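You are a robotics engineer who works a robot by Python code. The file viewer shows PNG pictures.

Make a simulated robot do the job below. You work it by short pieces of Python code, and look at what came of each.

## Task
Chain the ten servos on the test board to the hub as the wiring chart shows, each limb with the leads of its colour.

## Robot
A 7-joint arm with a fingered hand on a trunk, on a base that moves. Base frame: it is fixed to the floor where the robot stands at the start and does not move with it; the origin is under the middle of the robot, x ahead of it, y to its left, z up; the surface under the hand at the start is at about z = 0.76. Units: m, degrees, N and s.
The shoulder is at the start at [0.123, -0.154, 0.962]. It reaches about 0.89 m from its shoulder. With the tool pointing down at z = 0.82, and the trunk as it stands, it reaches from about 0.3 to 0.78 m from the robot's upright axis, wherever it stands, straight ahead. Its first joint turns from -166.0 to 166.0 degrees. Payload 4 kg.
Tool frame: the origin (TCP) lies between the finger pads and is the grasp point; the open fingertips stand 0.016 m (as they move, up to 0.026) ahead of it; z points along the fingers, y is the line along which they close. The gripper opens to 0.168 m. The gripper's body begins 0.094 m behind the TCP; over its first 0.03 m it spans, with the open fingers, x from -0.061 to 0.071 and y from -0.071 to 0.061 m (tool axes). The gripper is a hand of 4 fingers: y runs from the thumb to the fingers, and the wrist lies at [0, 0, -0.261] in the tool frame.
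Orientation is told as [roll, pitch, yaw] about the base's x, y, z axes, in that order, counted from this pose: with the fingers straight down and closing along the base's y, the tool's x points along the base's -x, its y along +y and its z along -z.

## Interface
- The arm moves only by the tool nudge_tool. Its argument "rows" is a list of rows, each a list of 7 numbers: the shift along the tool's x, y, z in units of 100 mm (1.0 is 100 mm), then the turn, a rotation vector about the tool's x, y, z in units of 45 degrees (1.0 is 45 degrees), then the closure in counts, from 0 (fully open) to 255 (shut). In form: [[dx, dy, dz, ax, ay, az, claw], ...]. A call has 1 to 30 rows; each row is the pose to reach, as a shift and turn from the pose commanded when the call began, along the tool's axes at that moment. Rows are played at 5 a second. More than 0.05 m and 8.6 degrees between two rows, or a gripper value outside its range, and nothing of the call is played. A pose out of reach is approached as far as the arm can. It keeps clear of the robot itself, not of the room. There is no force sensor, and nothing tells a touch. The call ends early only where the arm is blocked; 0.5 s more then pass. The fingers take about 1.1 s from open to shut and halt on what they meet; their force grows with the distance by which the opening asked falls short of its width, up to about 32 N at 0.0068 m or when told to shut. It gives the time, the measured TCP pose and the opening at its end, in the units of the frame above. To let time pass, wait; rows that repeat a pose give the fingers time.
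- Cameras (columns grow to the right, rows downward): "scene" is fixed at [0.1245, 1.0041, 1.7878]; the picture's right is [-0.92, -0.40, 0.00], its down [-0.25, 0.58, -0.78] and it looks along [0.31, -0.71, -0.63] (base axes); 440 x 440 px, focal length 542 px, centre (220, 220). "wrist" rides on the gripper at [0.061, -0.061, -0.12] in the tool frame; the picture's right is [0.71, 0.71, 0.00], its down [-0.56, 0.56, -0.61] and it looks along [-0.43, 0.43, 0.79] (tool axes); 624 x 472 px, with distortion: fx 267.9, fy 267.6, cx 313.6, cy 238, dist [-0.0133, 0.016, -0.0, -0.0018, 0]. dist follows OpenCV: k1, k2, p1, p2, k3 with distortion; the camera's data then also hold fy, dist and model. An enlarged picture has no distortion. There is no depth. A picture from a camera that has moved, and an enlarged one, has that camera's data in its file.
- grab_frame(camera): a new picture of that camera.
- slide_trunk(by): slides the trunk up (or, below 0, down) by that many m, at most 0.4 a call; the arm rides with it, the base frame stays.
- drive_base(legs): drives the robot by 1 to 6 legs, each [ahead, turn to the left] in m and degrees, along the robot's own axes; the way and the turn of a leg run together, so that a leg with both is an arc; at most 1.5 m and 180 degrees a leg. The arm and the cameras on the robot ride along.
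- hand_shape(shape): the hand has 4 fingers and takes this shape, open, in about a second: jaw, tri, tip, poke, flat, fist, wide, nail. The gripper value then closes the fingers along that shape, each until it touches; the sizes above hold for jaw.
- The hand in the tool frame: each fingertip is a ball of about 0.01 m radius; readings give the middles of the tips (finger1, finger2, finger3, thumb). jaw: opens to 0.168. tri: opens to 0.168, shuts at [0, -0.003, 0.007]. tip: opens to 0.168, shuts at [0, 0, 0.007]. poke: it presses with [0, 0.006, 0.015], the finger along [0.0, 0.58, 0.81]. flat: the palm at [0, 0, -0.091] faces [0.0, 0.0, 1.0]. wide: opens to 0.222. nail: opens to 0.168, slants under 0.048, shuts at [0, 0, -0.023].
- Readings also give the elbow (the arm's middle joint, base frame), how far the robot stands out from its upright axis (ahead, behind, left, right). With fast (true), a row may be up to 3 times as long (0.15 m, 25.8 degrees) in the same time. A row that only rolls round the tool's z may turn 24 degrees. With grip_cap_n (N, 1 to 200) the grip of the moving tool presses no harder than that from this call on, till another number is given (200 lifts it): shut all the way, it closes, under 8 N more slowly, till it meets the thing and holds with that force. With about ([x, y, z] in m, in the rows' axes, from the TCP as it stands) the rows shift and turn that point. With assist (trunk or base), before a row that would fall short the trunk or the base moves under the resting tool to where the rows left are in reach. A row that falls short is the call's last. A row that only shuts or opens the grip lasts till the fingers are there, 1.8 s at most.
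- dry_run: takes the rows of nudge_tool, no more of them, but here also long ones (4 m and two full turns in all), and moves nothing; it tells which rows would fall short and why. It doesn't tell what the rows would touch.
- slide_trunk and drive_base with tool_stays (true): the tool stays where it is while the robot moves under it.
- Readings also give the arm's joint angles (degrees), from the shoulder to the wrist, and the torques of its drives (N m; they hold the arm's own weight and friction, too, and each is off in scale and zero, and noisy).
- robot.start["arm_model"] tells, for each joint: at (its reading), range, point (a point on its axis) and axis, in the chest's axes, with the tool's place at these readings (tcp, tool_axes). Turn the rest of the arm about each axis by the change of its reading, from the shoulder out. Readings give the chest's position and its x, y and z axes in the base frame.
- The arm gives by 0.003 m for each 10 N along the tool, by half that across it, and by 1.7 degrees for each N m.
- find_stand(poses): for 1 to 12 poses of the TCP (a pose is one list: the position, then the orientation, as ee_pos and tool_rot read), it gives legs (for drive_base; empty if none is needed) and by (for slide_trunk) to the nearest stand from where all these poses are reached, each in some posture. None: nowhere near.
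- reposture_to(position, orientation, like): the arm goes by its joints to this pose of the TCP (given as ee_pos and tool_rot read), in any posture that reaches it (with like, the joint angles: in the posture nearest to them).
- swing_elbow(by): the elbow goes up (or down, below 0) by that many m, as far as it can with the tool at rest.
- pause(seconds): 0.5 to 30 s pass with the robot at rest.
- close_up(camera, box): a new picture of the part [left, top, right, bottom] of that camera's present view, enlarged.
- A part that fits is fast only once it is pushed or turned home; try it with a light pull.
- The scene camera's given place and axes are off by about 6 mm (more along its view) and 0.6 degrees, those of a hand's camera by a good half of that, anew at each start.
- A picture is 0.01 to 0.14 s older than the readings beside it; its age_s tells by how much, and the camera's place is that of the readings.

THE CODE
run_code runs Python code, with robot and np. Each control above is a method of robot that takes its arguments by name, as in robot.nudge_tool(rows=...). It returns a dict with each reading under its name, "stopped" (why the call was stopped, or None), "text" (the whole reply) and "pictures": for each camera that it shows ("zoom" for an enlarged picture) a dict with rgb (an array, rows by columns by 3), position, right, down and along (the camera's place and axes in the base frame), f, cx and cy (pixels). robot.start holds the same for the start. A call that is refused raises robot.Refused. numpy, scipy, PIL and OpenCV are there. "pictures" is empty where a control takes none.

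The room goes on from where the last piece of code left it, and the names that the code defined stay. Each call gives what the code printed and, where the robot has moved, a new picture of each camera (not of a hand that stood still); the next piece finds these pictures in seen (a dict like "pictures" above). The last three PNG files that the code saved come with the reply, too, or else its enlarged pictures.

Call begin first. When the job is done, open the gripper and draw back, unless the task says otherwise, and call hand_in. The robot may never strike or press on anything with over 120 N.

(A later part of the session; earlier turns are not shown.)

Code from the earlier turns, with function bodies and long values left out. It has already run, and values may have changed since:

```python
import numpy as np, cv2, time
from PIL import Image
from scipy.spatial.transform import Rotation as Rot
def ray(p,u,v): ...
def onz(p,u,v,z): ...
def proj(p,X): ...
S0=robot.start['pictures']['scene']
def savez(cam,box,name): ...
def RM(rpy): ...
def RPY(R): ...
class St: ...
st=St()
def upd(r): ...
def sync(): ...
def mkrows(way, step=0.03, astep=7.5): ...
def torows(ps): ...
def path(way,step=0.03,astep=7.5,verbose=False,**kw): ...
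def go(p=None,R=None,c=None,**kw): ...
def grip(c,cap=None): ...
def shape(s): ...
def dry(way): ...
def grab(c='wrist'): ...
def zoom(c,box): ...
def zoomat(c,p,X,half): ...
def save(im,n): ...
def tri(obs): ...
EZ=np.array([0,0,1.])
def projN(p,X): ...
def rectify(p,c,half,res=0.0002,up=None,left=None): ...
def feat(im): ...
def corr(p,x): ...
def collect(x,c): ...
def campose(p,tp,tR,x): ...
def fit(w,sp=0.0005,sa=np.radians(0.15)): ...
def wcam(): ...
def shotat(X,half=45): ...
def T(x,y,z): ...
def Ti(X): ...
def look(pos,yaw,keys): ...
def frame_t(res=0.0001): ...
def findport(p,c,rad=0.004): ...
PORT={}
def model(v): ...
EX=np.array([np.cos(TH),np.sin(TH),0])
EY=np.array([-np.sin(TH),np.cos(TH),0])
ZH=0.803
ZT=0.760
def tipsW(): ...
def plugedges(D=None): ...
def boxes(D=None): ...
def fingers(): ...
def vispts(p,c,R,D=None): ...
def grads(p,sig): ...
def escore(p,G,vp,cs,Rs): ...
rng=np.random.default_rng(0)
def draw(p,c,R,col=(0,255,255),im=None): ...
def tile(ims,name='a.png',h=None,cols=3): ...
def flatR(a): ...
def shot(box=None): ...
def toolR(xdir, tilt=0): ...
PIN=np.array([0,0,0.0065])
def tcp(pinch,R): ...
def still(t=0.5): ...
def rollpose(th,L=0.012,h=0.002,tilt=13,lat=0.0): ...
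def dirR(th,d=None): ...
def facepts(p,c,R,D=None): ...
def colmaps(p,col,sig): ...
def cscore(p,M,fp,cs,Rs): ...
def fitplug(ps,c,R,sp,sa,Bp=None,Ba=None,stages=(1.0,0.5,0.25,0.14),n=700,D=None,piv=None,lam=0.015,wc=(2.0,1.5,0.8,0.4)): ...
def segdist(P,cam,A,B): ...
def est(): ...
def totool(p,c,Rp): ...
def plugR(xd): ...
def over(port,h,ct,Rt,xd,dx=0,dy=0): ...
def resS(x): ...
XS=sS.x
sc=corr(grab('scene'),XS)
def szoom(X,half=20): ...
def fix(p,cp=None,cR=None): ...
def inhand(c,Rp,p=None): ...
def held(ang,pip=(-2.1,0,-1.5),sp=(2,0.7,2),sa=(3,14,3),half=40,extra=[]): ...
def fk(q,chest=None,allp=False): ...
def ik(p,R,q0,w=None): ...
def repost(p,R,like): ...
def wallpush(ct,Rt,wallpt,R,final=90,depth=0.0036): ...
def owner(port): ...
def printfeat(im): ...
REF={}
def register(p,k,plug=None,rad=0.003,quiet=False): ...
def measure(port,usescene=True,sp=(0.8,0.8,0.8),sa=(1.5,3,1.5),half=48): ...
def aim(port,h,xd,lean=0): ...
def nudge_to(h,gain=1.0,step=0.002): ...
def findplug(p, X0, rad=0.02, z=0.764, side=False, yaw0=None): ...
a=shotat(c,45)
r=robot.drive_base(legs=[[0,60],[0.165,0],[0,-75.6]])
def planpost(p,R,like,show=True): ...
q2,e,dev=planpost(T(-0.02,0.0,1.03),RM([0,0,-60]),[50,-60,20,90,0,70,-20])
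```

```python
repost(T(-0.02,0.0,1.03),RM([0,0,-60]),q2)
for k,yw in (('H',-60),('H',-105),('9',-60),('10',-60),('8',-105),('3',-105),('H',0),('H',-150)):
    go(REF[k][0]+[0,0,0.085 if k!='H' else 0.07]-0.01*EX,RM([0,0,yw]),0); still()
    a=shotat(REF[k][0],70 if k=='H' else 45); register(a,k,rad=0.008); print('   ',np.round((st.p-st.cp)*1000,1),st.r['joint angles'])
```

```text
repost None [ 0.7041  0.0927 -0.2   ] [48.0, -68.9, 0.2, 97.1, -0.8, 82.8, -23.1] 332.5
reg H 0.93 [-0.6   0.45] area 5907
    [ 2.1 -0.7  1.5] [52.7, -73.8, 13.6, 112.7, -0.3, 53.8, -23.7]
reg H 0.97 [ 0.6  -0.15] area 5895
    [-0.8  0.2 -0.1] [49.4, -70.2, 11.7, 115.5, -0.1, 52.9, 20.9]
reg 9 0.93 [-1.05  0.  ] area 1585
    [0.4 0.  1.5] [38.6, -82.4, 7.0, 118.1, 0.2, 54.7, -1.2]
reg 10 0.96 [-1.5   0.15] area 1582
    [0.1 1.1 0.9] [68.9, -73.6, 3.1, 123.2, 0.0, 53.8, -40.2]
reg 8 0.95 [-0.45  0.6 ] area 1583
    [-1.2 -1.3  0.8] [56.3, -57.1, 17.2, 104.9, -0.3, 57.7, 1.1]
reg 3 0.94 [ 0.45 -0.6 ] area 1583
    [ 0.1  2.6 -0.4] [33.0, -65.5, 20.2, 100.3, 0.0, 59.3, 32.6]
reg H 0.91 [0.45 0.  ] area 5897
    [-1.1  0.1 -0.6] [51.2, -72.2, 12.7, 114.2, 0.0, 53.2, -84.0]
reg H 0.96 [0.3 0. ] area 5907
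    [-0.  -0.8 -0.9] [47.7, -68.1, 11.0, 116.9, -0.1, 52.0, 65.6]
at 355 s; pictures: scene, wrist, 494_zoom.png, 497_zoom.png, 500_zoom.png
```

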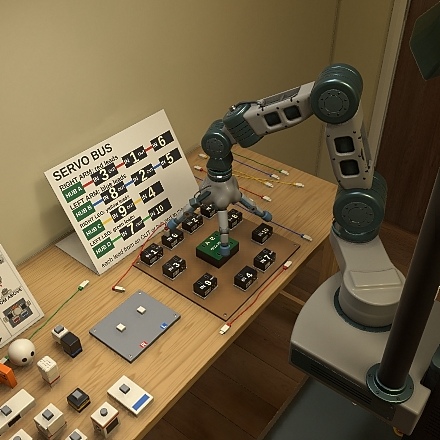

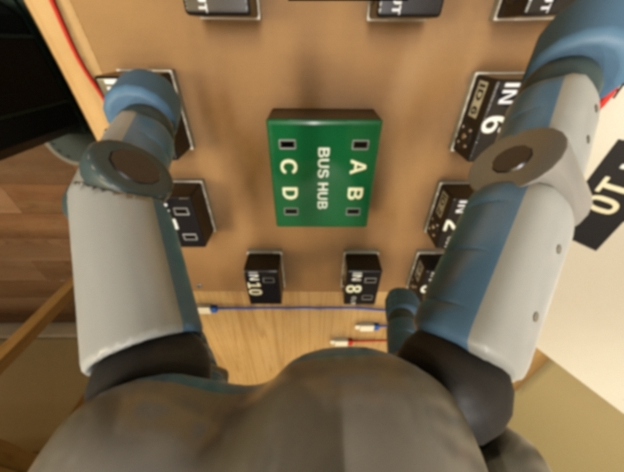

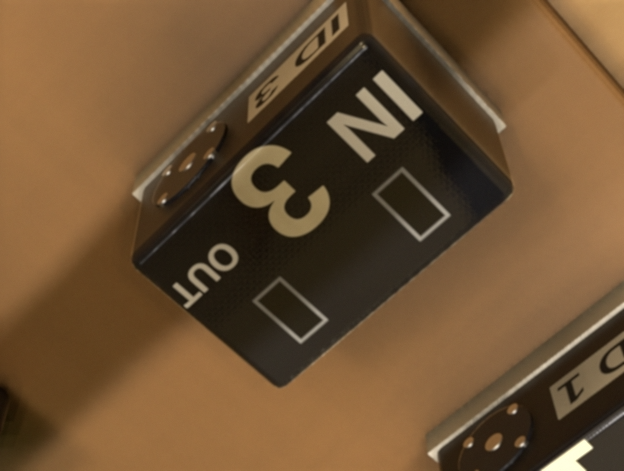

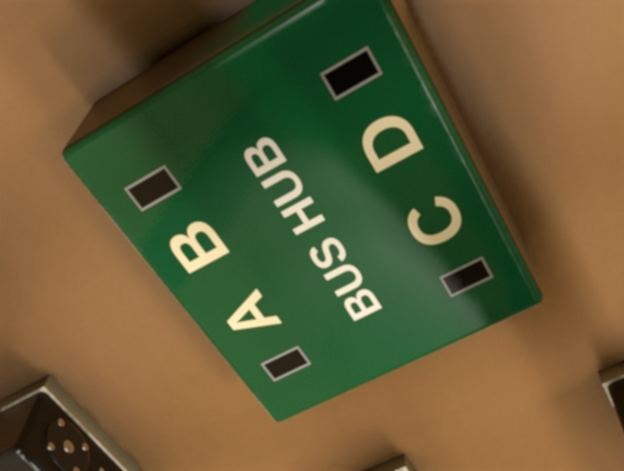

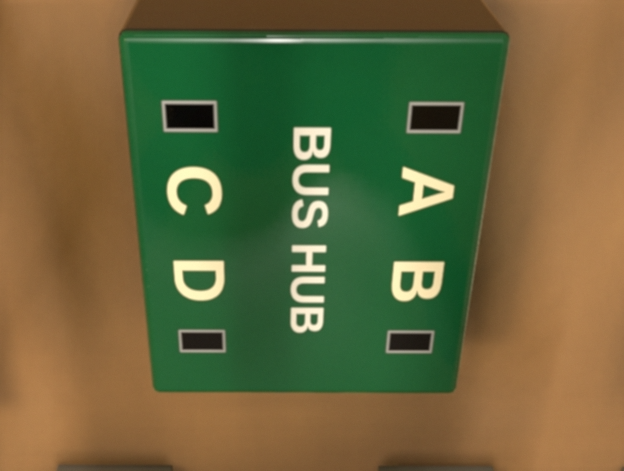

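```python
def none(): Image.new('RGB',(8,8)).save('a.png')
c=T(0.1194,0.2545,0.766); hd=np.cos(np.radians(-157.9))*EX+np.sin(np.radians(-157.9))*EY; R=toolR(hd); yv=R[:,1]
s0=c+0.034*yv
path([(T(0.0,0.1,0.92),RM([0,0,-60]),100),(T(0.09,0.28,0.90),R,238),([s0[0],s0[1],0.82],R,238),([s0[0],s0[1],0.780],R,238,0.01)],verbose=True)
s1=c+0.016*yv
path([([s1[0],s1[1],0.780],R,238,0.004),([s1[0]+0.004*yv[0],s1[1]+0.004*yv[1],0.80],R,238,0.01)]); 
go([c[0]-0.008*yv[0],c[1]-0.008*yv[1],0.80],R,190); still()
tile([shotat(c,50),szoom(c,20)])
```

```text
at [0.7393 0.2584 0.7793] [0.3 0.  6.7] err [ 1.1508 -0.5851 -0.7   ] 0.3 w 0.0105 q [13.3, -52.7, 53.2, 67.3, -0.4, 59.4, -71.8]
at 364 s; pictures: scene, wrist, a.png
```

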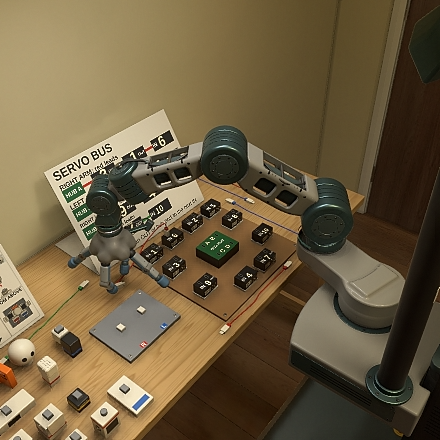

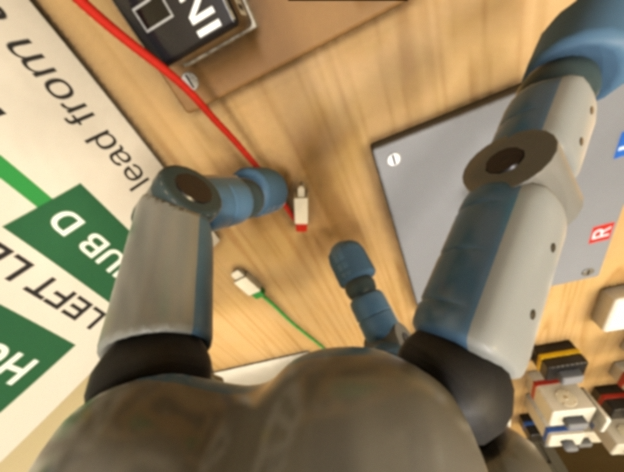

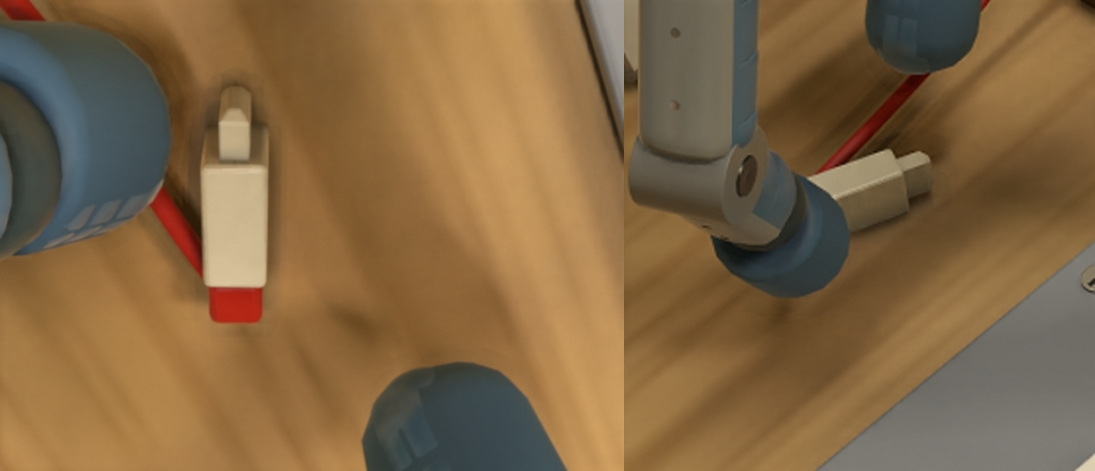

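```python
def hdg(d): return np.cos(np.radians(d))*EX+np.sin(np.radians(d))*EY
a=shotat(c,60); c,Rp=findplug(a,np.r_[c[:2],0.766],0.016,z=0.766,side=True); ims=[draw(a,c,Rp)]
w=shot(); print('chart corner',Ti(onz(w,217,238,ZT)))
h0=np.degrees(np.arctan2(Rp[:,0]@EY,Rp[:,0]@EX)); B=c-0.017*Rp[:,0]
R=toolR(hdg(-155)); th=st.tips[3].copy(); th[2]=0
def thumbat(h,z,lat=0.0135): X=B+0.026*hdg(h)+lat*hdg(h+90)-R@th; return np.r_[X[:2],z]
way=[(thumbat(h0,0.80,0.015),R,190),(thumbat(h0,0.7785,0.015),R,190,0.005)]+[(thumbat(h,0.7785),R,190) for h in np.linspace(h0,-185,9)]
print([np.round(Ti(w_[0]+R@[0.123,0,0]),3) for w_ in way[::4]],[np.round(Ti(w_[0]-R@[0.123,0,0]),3) for w_ in way[::4]],Ti(way[-1][0]-R@th))
path(way); go(st.cp+[0,0,0.025]+0.004*EX,step=0.008); go(np.r_[(B+0.017*hdg(-180))[:2],0.80]); still()
ims.append(shotat(B+0.017*hdg(-180),50)); tile(ims)
```

```text
plug at [0.1283 0.2461 0.766 ] heading in table frame -114.1 fit 0.81 1.29 0.92
chart corner [0.2004 0.2499 0.76  ]
[array([0.014, 0.208, 0.8  ]), array([0.004, 0.209, 0.778]), array([-0.011,  0.219,  0.778])] [array([0.237, 0.312, 0.8  ]), array([0.227, 0.313, 0.778]), array([0.212, 0.323, 0.778])] [0.0833 0.3062 0.7785]
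at 370 s; pictures: scene, wrist, a.png
```

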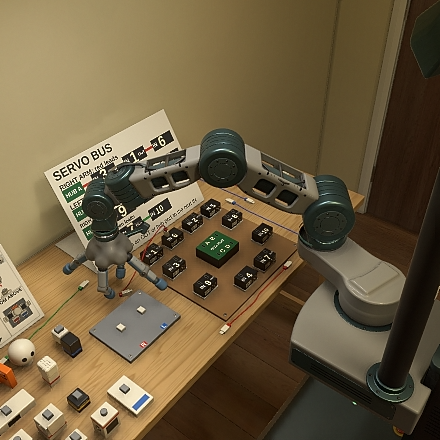

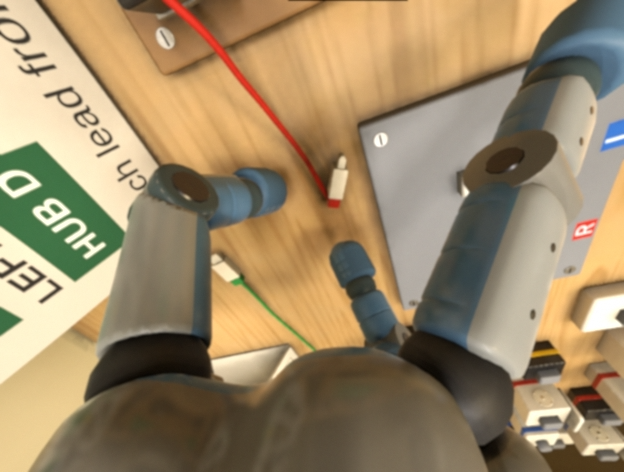

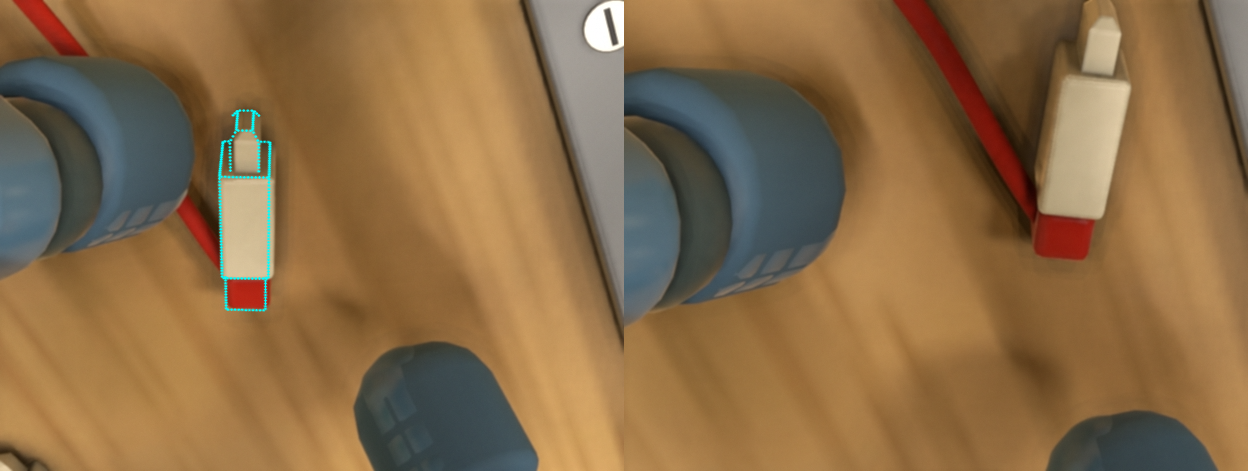

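```python
def cordtrack(ps,B,d0,n=12,ds=0.008,cone=70):
    Ms=[colmaps(p,st.col,max(0.8,0.0009*p['f']/np.linalg.norm(p['position']-B)))[...,1] for p in ps]
    beams=[(0,[np.array(B)],np.array(d0)/np.linalg.norm(d0))]
    for i in range(n):
        new=[]
        for s0,pts,d in beams:
            v=rng.normal(size=(250,3)); v=d+v*(0.6 if i==0 else 0.25); v/=np.linalg.norm(v,axis=1,keepdims=True); X=pts[-1]+ds*v; s=np.zeros(len(X))
            for p,M in zip(ps,Ms):
                uv=(projN(p,X)-0.5).astype(np.float32); g=cv2.remap(M,uv[None,:,0],uv[None,:,1],cv2.INTER_LINEAR,borderValue=-0.3)[0]; s+=g
            s-=(0.3 if i==0 else 2.0)*(1-v@d)+5*(X[:,2]<ZT+0.001)
            for k in np.argsort(-s)[:5]: new.append((s0+s[k],pts+[X[k]],v[k]))
        beams=sorted(new,key=lambda b:-b[0])[:25]
    return np.array(beams[0][1]),beams[0][0]/n
go(T(0.10,0.215,0.86),toolR(hdg(-150)),150); still()
a=shotat(T(0.11,0.22,0.77),80); c,Rp=findplug(a,T(0.10,0.245,0.766),0.02,z=0.766,side=True)
z=szoom(T(0.11,0.21,0.77),30)
pts,s_=cordtrack([a,z],c-0.017*Rp[:,0],-EY+0.2*EX,n=10); print(s_); print(np.array([Ti(x) for x in pts]))
def drawpts(p,pts,im=None):
    im=p['rgb'].copy() if im is None else im
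    for u,v in projN(p,np.array(pts)): cv2.circle(im,(int(u),int(v)),2,(0,255,255),-1)
    return im
tile([drawpts(a,pts,draw(a,c,Rp)),drawpts(z,pts)])
```

```text
plug at [0.0949 0.2534 0.766 ] heading in table frame -116.9 fit 0.67 1.78 0.8
1.5721907697633737
[[0.1026 0.2686 0.7658]
 [0.1055 0.2615 0.7635]
 [0.1063 0.2537 0.7652]
 [0.1066 0.246  0.7671]
 [0.1075 0.2381 0.7685]
 [0.1089 0.2304 0.7698]
 [0.1104 0.2227 0.7717]
 [0.112  0.2154 0.7743]
 [0.1136 0.208  0.777 ]
 [0.1152 0.2007 0.7798]
 [0.1167 0.1936 0.7831]]
at 372 s; pictures: scene, wrist, a.png
```

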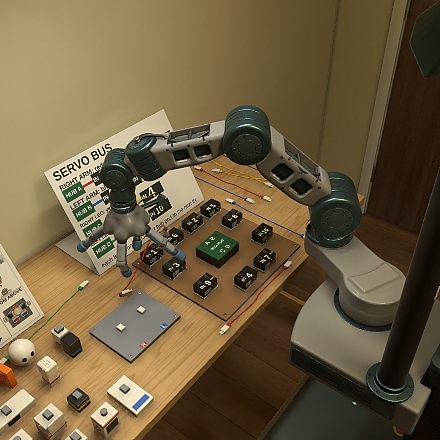

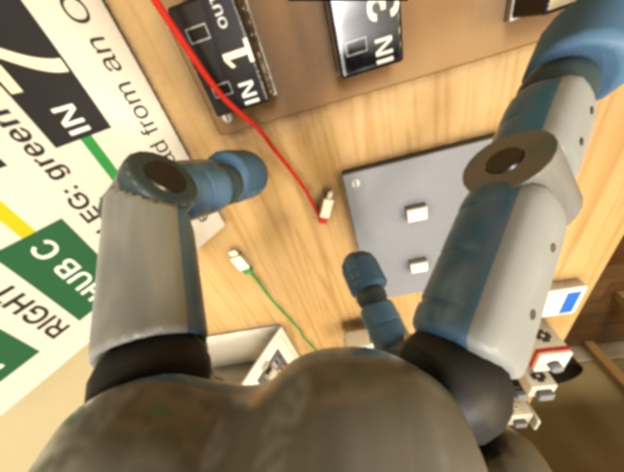

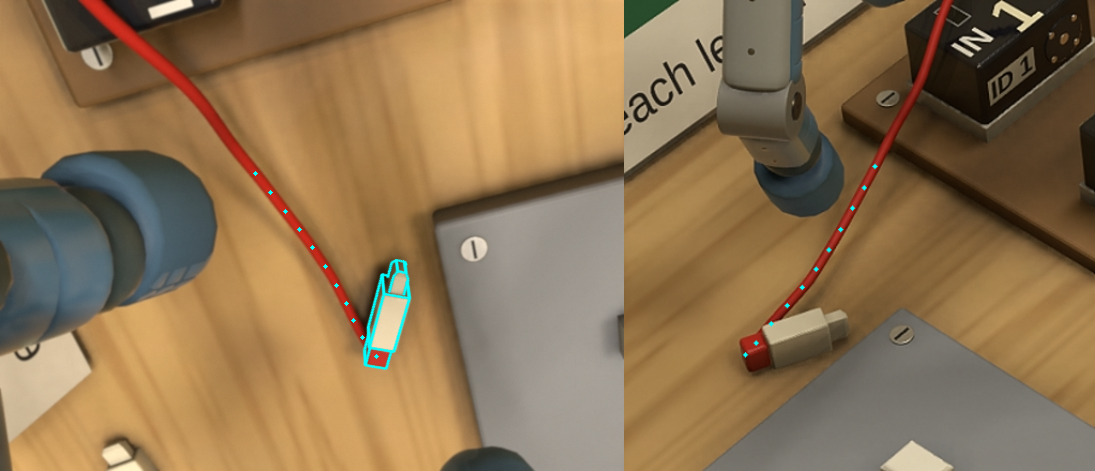

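```python
P0=(pts[6]+pts[7])/2; R=toolR(hdg(78),3)
path([(tcp(P0+[0,0,0.09],R),R,225),(tcp(P0+[0,0,0.02],R),R,225,0.015),(tcp(P0-[0,0,0.0005],R),R,225,0.005)],verbose=True)
grip(255,cap=3); still(0.7); print(st.w,st.tips.ravel())
ims=[shotat(P0,45)]
go(st.cp+[0,0,0.095]-0.01*EX,step=0.012); still(1.5); print(st.w)
ims+=[shot([200,70,440,252]),szoom(st.p-[0,0,0.04],35)]; tile(ims)
```

```text
at [0.7246 0.1931 0.7789] [   0.1   -3.1 -117.6] err [-0.3537 -0.425  -0.1014] 0.23 w 0.0187 q [16.2, -51.8, 49.1, 76.2, 3.8, 56.7, 44.9]
0.0 [ 0.1152  0.0002 -0.0055 -0.0003  0.0082  0.0088 -0.1123  0.0008 -0.0023 -0.0008 -0.0077  0.0081]
0.0
at 384 s; pictures: scene, wrist, a.png
```

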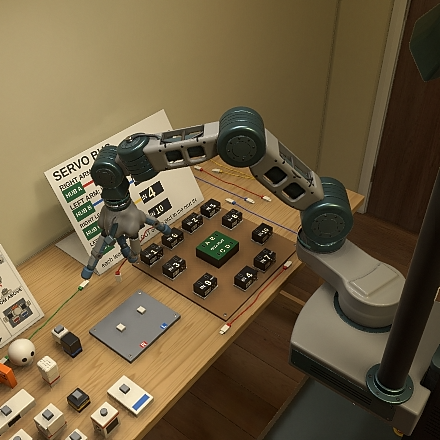

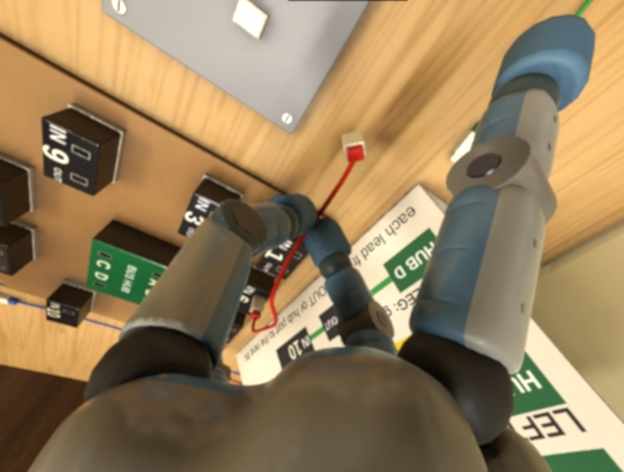

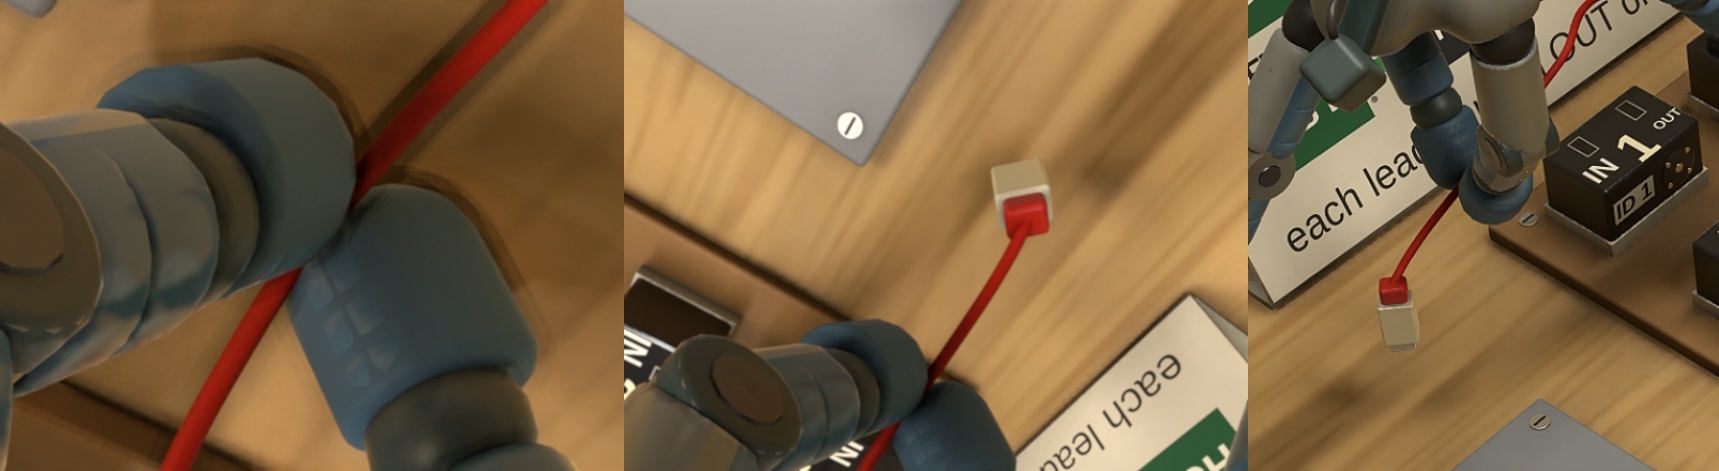

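```python
S0c=corr(S0,XS)
for n,uv,zz_ in [('plate',(140,291),0.768),('plate',(181,316),0.768),('plate',(131,362),0.768),('plate',(89,330),0.768),('stud',(141,310),0.776),('stud',(121,326),0.776),('blockW',(59,328),0.80),('blockB',(70,338),0.80),('blockR',(46,362),0.80),('head',(22,352),0.79),('green',(83,285),0.764),('green2',(4,361),0.764),('chart2',(44,316),0.76),('white',(130,392),0.775)]:
    print(n,np.round(Ti(onz(S0c,*uv,zz_)),3))
def fithang(ps,c0,sp=4):
    best=None
    for h in (0,45,90,135):
        c,Rp,s_,x=fitplug(ps,c0,plugR(hdg(h)),[sp]*3,[20,4,4],n=400)
        if best is None or s_+st.cc>best[0]: best=(s_+st.cc,c,Rp)
    s_,c,Rp=best; h=np.degrees(np.arctan2(Rp[:,2]@EY,Rp[:,2]@EX))%180
    print('hanging at',np.round(Ti(c),4),'face normal',round(h,1),'down',round(np.degrees(np.arcsin(-Rp[2,0]))),'fit',round(s_,2)); return c,Rp,h
a,z=ims[1],ims[2]; B,e=tri([(a,1026-624,215),(z,(1393-1248)*440/471,290*440/471)]); print(Ti(B),e)
c,Rp,h=fithang([a,z],B-[0,0,0.015]); print(Ti(st.p+st.R@PIN))
tile([draw(a,c,Rp),draw(z,c,Rp)])
```

```text
plate [0.07  0.228 0.768]
plate [-0.066  0.226  0.768]
plate [-0.066  0.394  0.768]
plate [0.077 0.391 0.768]
stud [0.018 0.276 0.776]
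stud [0.02  0.34  0.776]
blockW [0.112 0.444 0.8  ]
blockB [0.07  0.447 0.8  ]
blockR [0.06  0.521 0.8  ]
head [0.131 0.534 0.79 ]
green [0.205 0.301 0.764]
green2 [0.164 0.566 0.764]
chart2 [0.203 0.426 0.76 ]
white [-0.123  0.452  0.775]
[0.1058 0.2596 0.8354] [array([ 1.6, -0.7]), array([ 1. , -0.1])]
hanging at [0.1054 0.2593 0.8217] face normal 140.6 down 89 fit 2.03
[0.1017 0.2177 0.8676]
at 384 s; pictures: a.png
```

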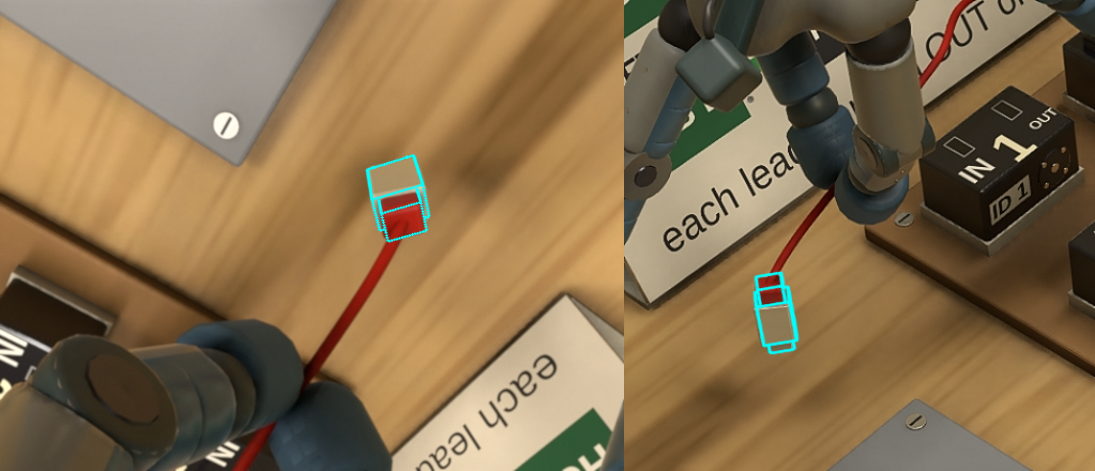

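```python
pin=st.cp+st.cR@PIN; off=pin-(c+0.017*Rp[:,0]); R=st.cR.copy(); R2=toolR(hdg(72),3)
N=T(0.095,0.285,ZT); dd=-hdg(140.6); p0=N+off
way=[(tcp(p0+[0,0,0.012],R),R,255,0.008),(None,None,255),(None,None,255),(tcp(p0-[0,0,0.001],R),R,255,0.004)]
for th in (15,30,45,60,75,90):
    t=np.radians(th); way.append((tcp(p0+dd*0.037*np.sin(t)-[0,0,0.003+0.033*(1-np.cos(t))],R2),R2,255,0.006))
pe=way[-1][0]+0.035*hdg(-110); way.append((pe,R2,255,0.007))
print([np.round(Ti(w_[0]-w_[1]@[0.113,0,0.004]),3) for w_ in way[4:]])
path(way); still()
grip(215); go(st.cp+[0,0,0.03],step=0.01); go(T(0.105,0.235,0.83),toolR(hdg(80)),200); still()
a=shotat(T(0.11,0.245,0.764),70); c,Rp=findplug(a,T(0.11,0.245,0.764),0.024)
tile([draw(a,c,Rp),szoom(T(0.11,0.2,0.78),40)])
```

```text
[array([0.064, 0.132, 0.835]), array([0.071, 0.126, 0.832]), array([0.076, 0.121, 0.827]), array([0.081, 0.118, 0.82 ]), array([0.084, 0.115, 0.812]), array([0.085, 0.115, 0.803]), array([0.073, 0.082, 0.803])]
plug at [0.1087 0.2795 0.7639] heading in table frame 132.7 fit 0.18 1.91 0.99
at 395 s; pictures: scene, wrist, a.png
```

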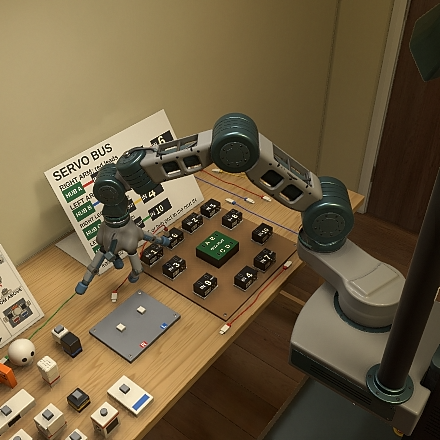

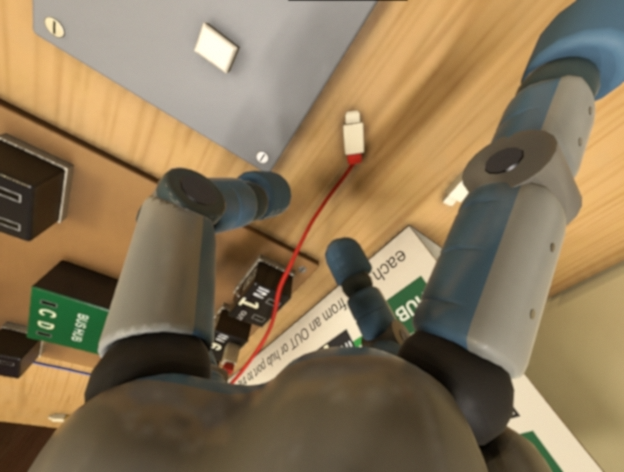

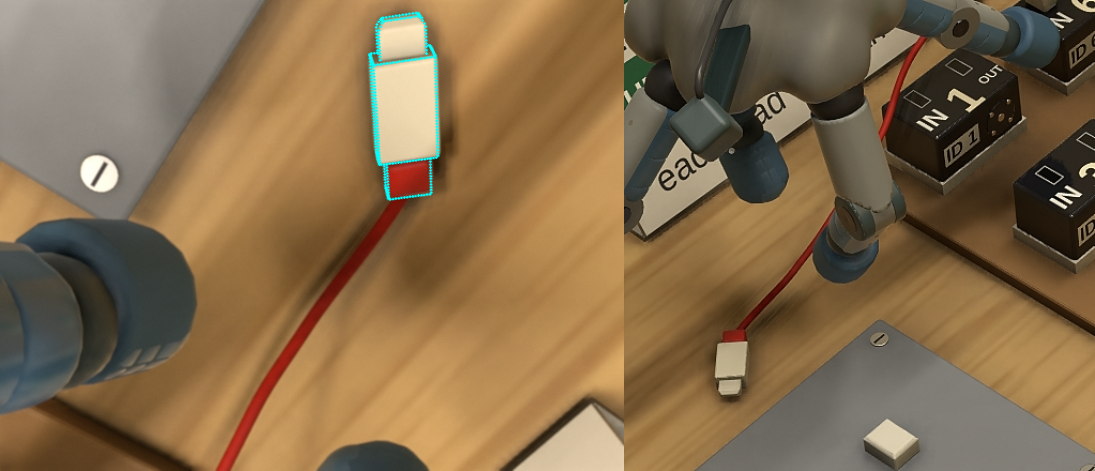

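```python
def edgepick(c,Rp,xd=None,tilt=0,back=0.0035,zs=ZT,open_=215,cap=3.5):
    R=toolR(Rp[:,0] if xd is None else xd,tilt); g=c-back*Rp[:,0]
    def at(z): return tcp(np.r_[g[:2],z],R)
    path([(at(zs+0.03),R,open_,0.015),(at(zs+0.0098),R,open_,0.005),(None,None,open_)])
    grip(255,cap=cap); still(0.6); print('edge grip w',st.w,'err',np.round((st.p-st.cp)*1000,1)); return R
go(np.r_[c[:2],0.80],toolR(hdg(127),-2),212); still()
a=shotat(c,40); c,Rp=findplug(a,c,0.004,yaw0=np.degrees(np.arctan2(Rp[1,0],Rp[0,0]))); ims=[draw(a,c,Rp)]
R=edgepick(c,Rp,hdg(129),-2)
C1=T(0.1067,0.1521,ZH); R2=toolR(hdg(135),0)
path([(st.cp+[0,0,0.012],None,255,0.006),(tcp(C1+0.035*hdg(110)+[0,0,0.02],R2),R2,255,0.02),(tcp(C1+0.0005*hdg(135)+[0,0,0.016],R2),R2,255,0.012)],verbose=True); still()
p,c,Rp,d=held(0,pip=(-3.5,0,6.5),sa=(4,8,4),sp=(2,0.7,1.5)); print(Ti(c)-Ti(C1)); ims+=[draw(p,c,Rp),szoom(C1,30)]; tile(ims)
```

```text
plug at [0.1088 0.2712 0.764 ] heading in table frame 159.5 fit -0.67 0.07 -0.67
edge grip w 0.0005 err [-0.4  0.2  0.5]
at [0.7029 0.1301 0.8256] [ -0.1   0.2 -60.4] err [ 0.4898 -0.2074  0.1   ] 0.22 w 0.0003 q [29.9, -59.5, 40.5, 81.4, -0.3, 58.3, -14.7]
fit 0.22 -0.8 {'pip': array([-0.9, -0.4,  6.9]), 'ang': 6.7, 'skew': array([-3.2,  1.3]), 'down': 6.6} w 0.0003
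[-0.0001  0.0002  0.0089]
at 406 s; pictures: scene, wrist, a.png
```

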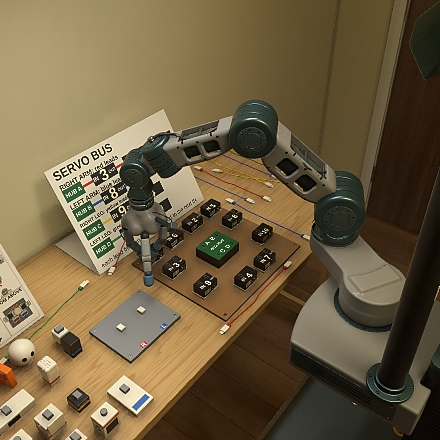

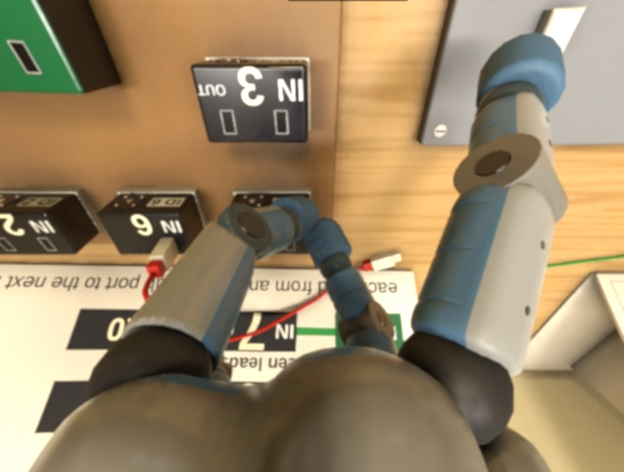

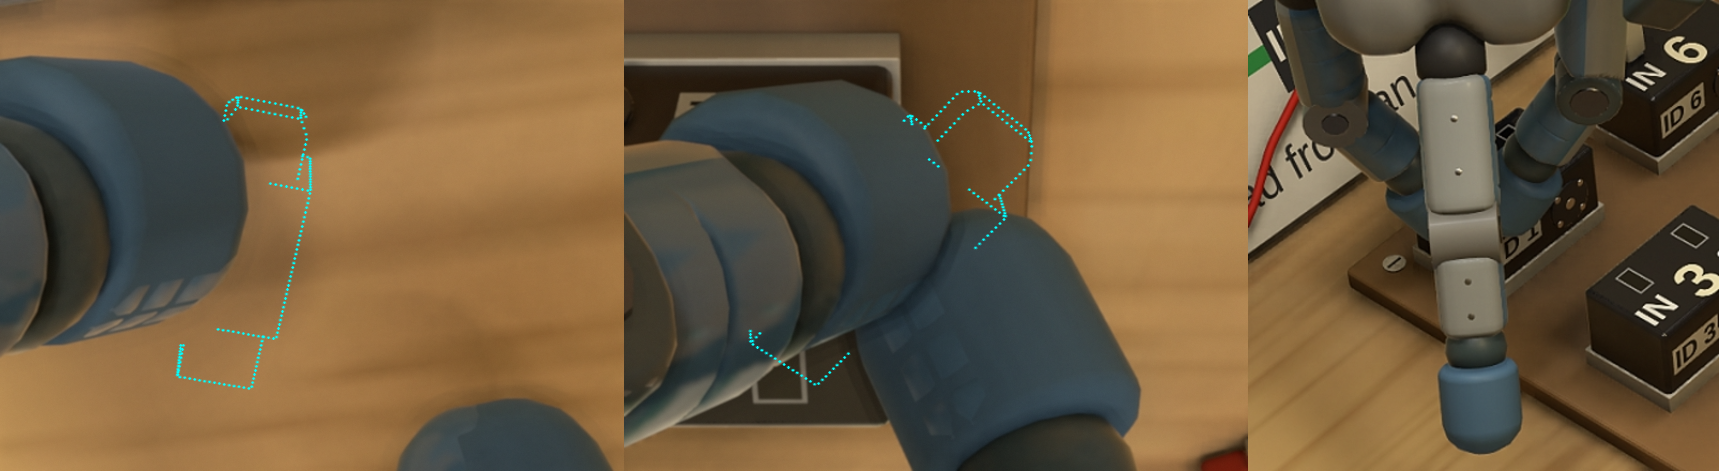

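```python
go(st.cp+[0,0,0.09]-0.02*EX,c=190,step=0.015); go(T(0.13,0.19,0.90),toolR(hdg(135)),120); still()
a=shotat(T(0.18,0.17,0.78),100); z=szoom(T(0.18,0.16,0.79),50)
c,Rp=findplug(a,T(0.19,0.22,0.764),0.03)
pts,s_=cordtrack([a,z],c-0.017*Rp[:,0],-EY,n=22); print(s_); print(np.array([Ti(x) for x in pts[::2]]))
tile([drawpts(a,pts,draw(a,c,Rp)),drawpts(z,pts)])
```

```text
plug at [0.2246 0.2137 0.764 ] heading in table frame -157.5 fit 0.47 1.07 0.67
-1.3222188315665149
[[0.2403 0.2202 0.7638]
 [0.2412 0.2042 0.7635]
 [0.2418 0.1882 0.7633]
 [0.242  0.1722 0.7631]
 [0.2421 0.1562 0.763 ]
 [0.242  0.1402 0.7633]
 [0.2417 0.1242 0.7636]
 [0.2413 0.1085 0.7658]
 [0.2549 0.1015 0.7633]
 [0.2704 0.0984 0.7615]
 [0.2858 0.0938 0.7613]
 [0.301  0.0891 0.7626]]
at 412 s; pictures: scene, wrist, a.png
```

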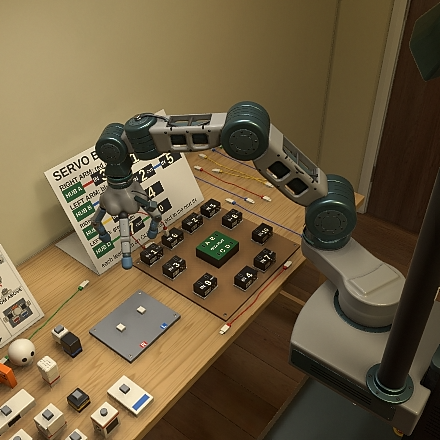

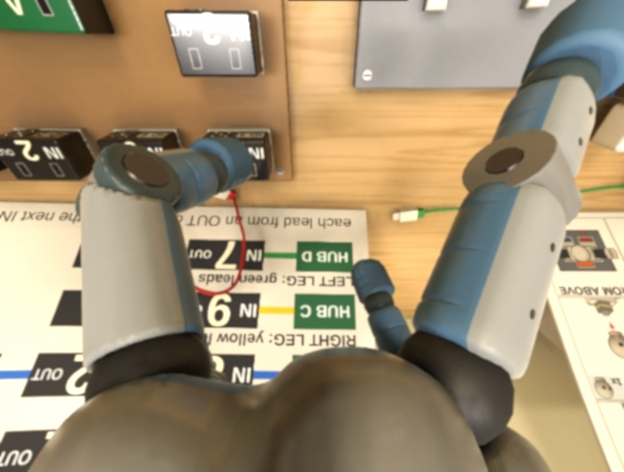

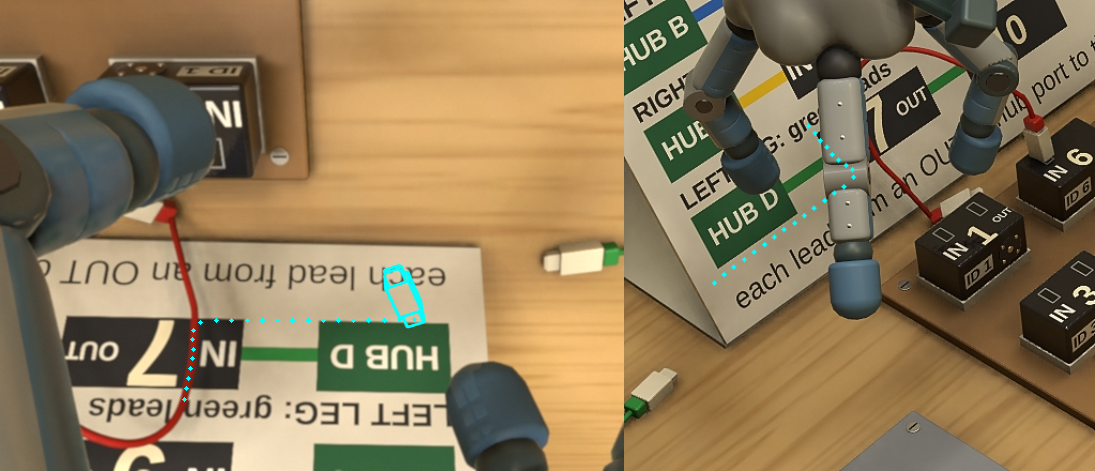

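```python
go(T(0.07,0.12,0.93),toolR(hdg(135)),60); still()
a=shotat(T(0.19,0.10,0.82),70); z=szoom(T(0.19,0.10,0.82),36)
pts,s_=cordtrack([a,z],PORT['6i']+[0,0,0.029],EZ,n=27); print(s_); print(np.array([Ti(x) for x in pts]))
tile([drawpts(a,pts),drawpts(z,pts)])
```

```text
0.3295859547402652
[[0.1317 0.0555 0.832 ]
 [0.129  0.0578 0.8392]
 [0.1258 0.0603 0.846 ]
 [0.1215 0.0628 0.8523]
 [0.1168 0.0649 0.8584]
 [0.1119 0.0669 0.8644]
 [0.1071 0.0687 0.8706]
 [0.1024 0.0705 0.8768]
 [0.0976 0.0725 0.8829]
 [0.0928 0.0744 0.889 ]
 [0.088  0.0763 0.8951]
 [0.0833 0.0779 0.9013]
 [0.0784 0.0795 0.9075]
 [0.0735 0.0811 0.9136]
 [0.0685 0.0828 0.9197]
 [0.0634 0.0842 0.9256]
 [0.0595 0.0863 0.9323]
 [0.0555 0.0883 0.9389]
 [0.0513 0.0905 0.9453]
 [0.0471 0.0923 0.9519]
 [0.0428 0.0942 0.9584]
 [0.0384 0.0961 0.9648]
 [0.034  0.0979 0.9712]
 [0.0295 0.0997 0.9776]
 [0.0249 0.1016 0.9839]
 [0.0204 0.1034 0.9902]
 [0.0157 0.1054 0.9964]
 [0.0111 0.1072 1.0027]]
at 414 s; pictures: scene, wrist, a.png
```

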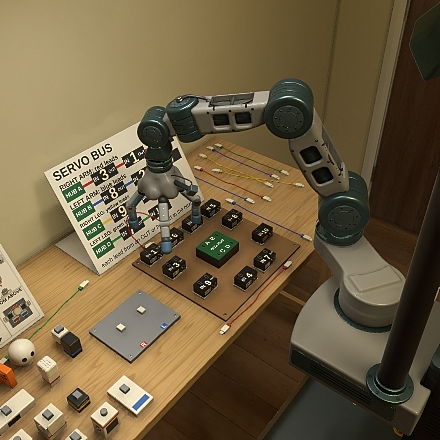

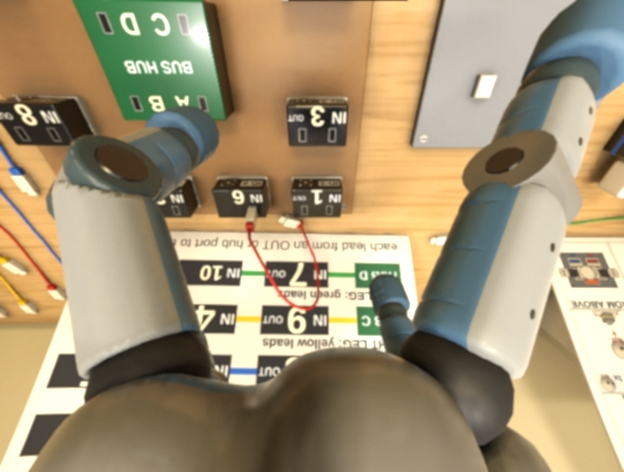

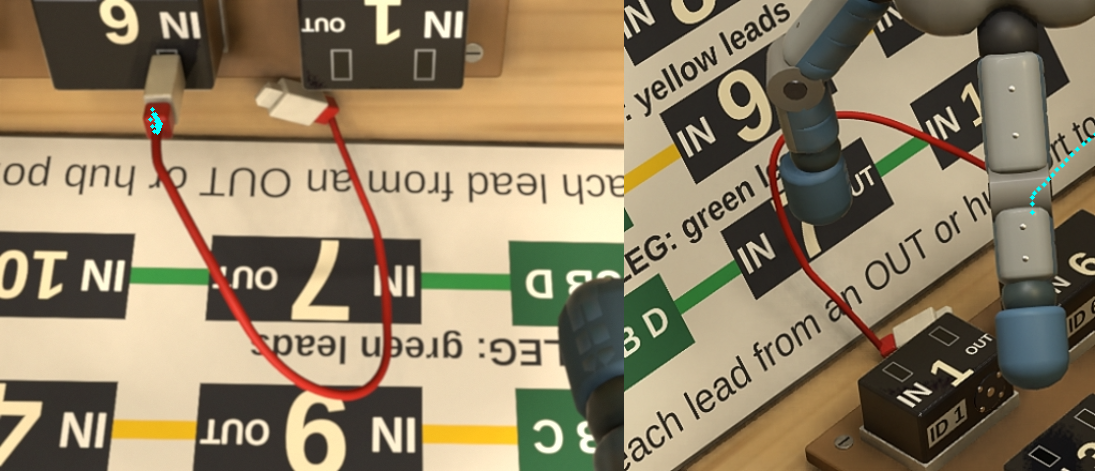

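```python
B,e=tri([(a,328,112),(z,(886-624)*440/471,345*440/471)]); print(Ti(B),e)
go(T(0.03,0.0,0.96),toolR(hdg(135)),0); still()
a2=shotat(T(0.19,0.10,0.82),60); z=szoom(T(0.19,0.10,0.82),36)
pts,s_=cordtrack([a,a2,z],B,EX+EZ,n=27); print(s_); print(np.array([Ti(x) for x in pts]))
tile([drawpts(a,pts),drawpts(a2,pts),drawpts(z,pts)])
```

```text
[0.1746 0.1052 0.7685] [array([0.6, 3. ]), array([2. , 1.8])]
1.639649361569978
[[0.1746 0.1052 0.7685]
 [0.1808 0.1076 0.7731]
 [0.1842 0.1107 0.7796]
 [0.1873 0.1136 0.7864]
 [0.1894 0.1161 0.7937]
 [0.1923 0.1191 0.8005]
 [0.1955 0.1218 0.8074]
 [0.1985 0.1238 0.8145]
 [0.2003 0.1251 0.8222]
 [0.2025 0.126  0.8298]
 [0.2046 0.1266 0.8375]
 [0.2047 0.127  0.8455]
 [0.2061 0.127  0.8534]
 [0.2071 0.1263 0.8613]
 [0.2073 0.1235 0.8688]
 [0.2058 0.119  0.8752]
 [0.202  0.1139 0.88  ]
 [0.1966 0.1087 0.8828]
 [0.1916 0.1025 0.8838]
 [0.1856 0.0972 0.8835]
 [0.1798 0.0921 0.8816]
 [0.1761 0.0866 0.877 ]
 [0.1704 0.0823 0.8734]
 [0.1642 0.0786 0.87  ]
 [0.1578 0.0754 0.8663]
 [0.1522 0.0713 0.8623]
 [0.1468 0.0674 0.8579]
 [0.1421 0.0636 0.8526]]
at 416 s; pictures: scene, wrist, a.png
```

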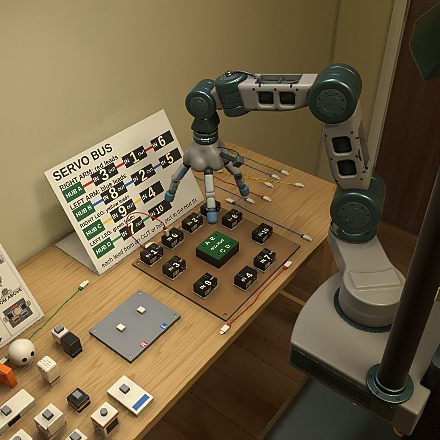

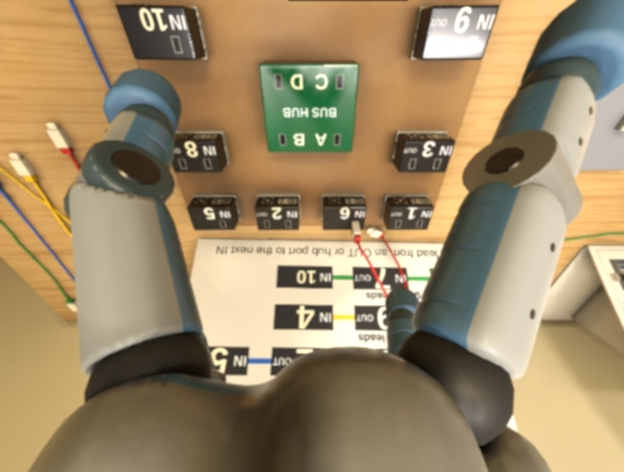

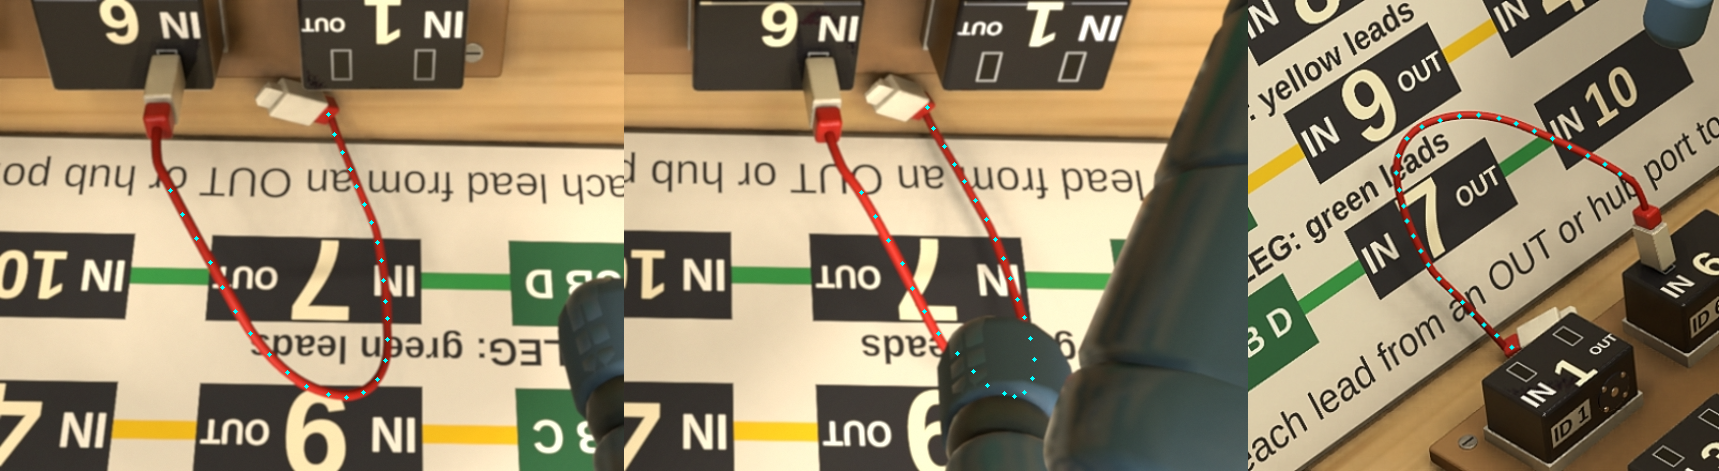

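```python
def rollR(R,deg): return R@Rot.from_rotvec([np.radians(deg),0,0]).as_matrix()
R=rollR(toolR(EY),-20)
path([(tcp(T(0.10,0.10,0.97),R),R,215),(tcp(T(0.204,0.124,0.93),R),R,218,0.02),(tcp(T(0.2045,0.126,0.85),R),R,220,0.012),(tcp(pts[8]+0.001*EX,R),R,226,0.007)],verbose=True); still()
ims=[shotat(pts[8],60),szoom(pts[8],30)]
grip(255,cap=3); still(0.7); print(st.w,st.tips.ravel())
ims+=[shotat(pts[8],60)]; tile(ims)
```

```text
at [0.7846 0.0801 0.8289] [  20.1    0.  -105.2] err [0.0477 0.8027 0.6172] 0.23 w 0.0198 q [32.5, -61.8, 40.9, 83.3, 12.5, 37.6, 20.3]
0.0 [ 0.113  -0.0001 -0.0044  0.0001  0.0093  0.0086 -0.116   0.0001 -0.0064 -0.0002 -0.007   0.009 ]
at 424 s; pictures: scene, wrist, a.png
```

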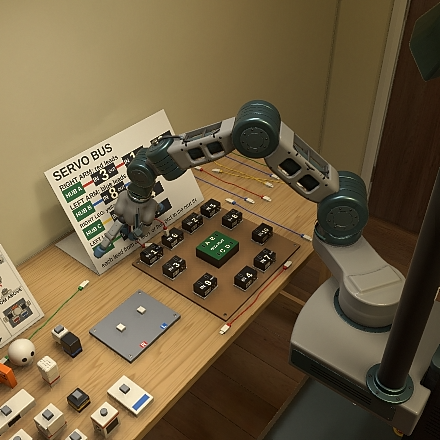

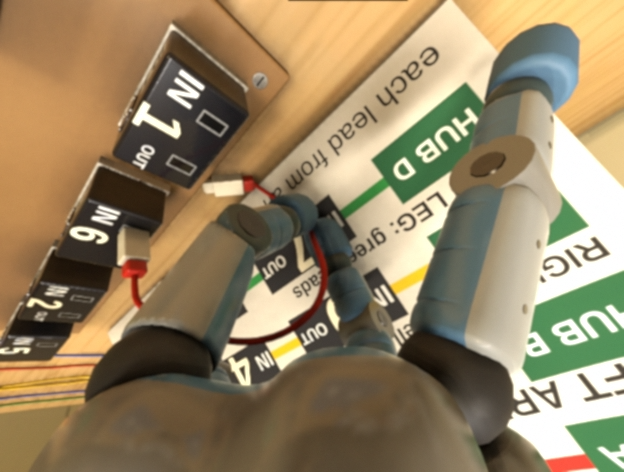

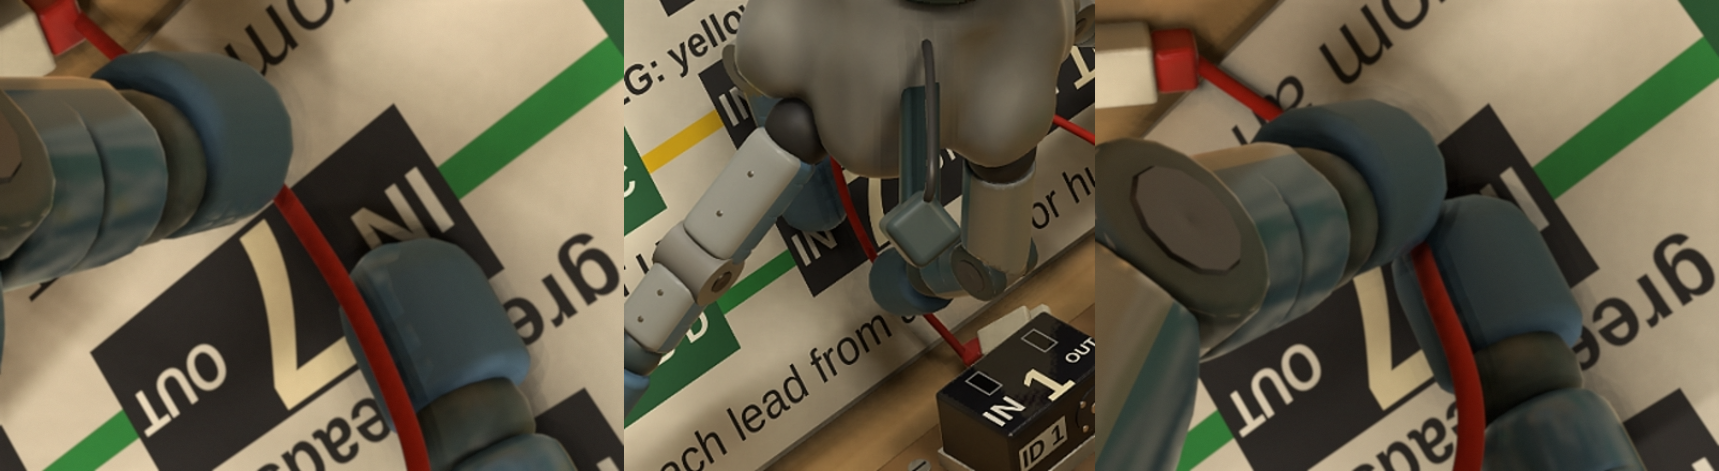

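```python
R2=toolR(hdg(80))
path([(tcp(T(0.188,0.125,0.87),R),R,255),(tcp(T(0.18,0.125,0.922),R),R,255),(tcp(T(0.15,0.175,0.915),rollR(toolR(EY),-8)),rollR(toolR(EY),-8),255),(tcp(T(0.11,0.19,0.895),R2),R2,255)],step=0.01,astep=4); still(2)
a=shot([200,50,440,232]); z=szoom(st.p-[0,0,0.04],40); tile([a,z])
```

```text
at 431 s; pictures: scene, wrist, a.png
```

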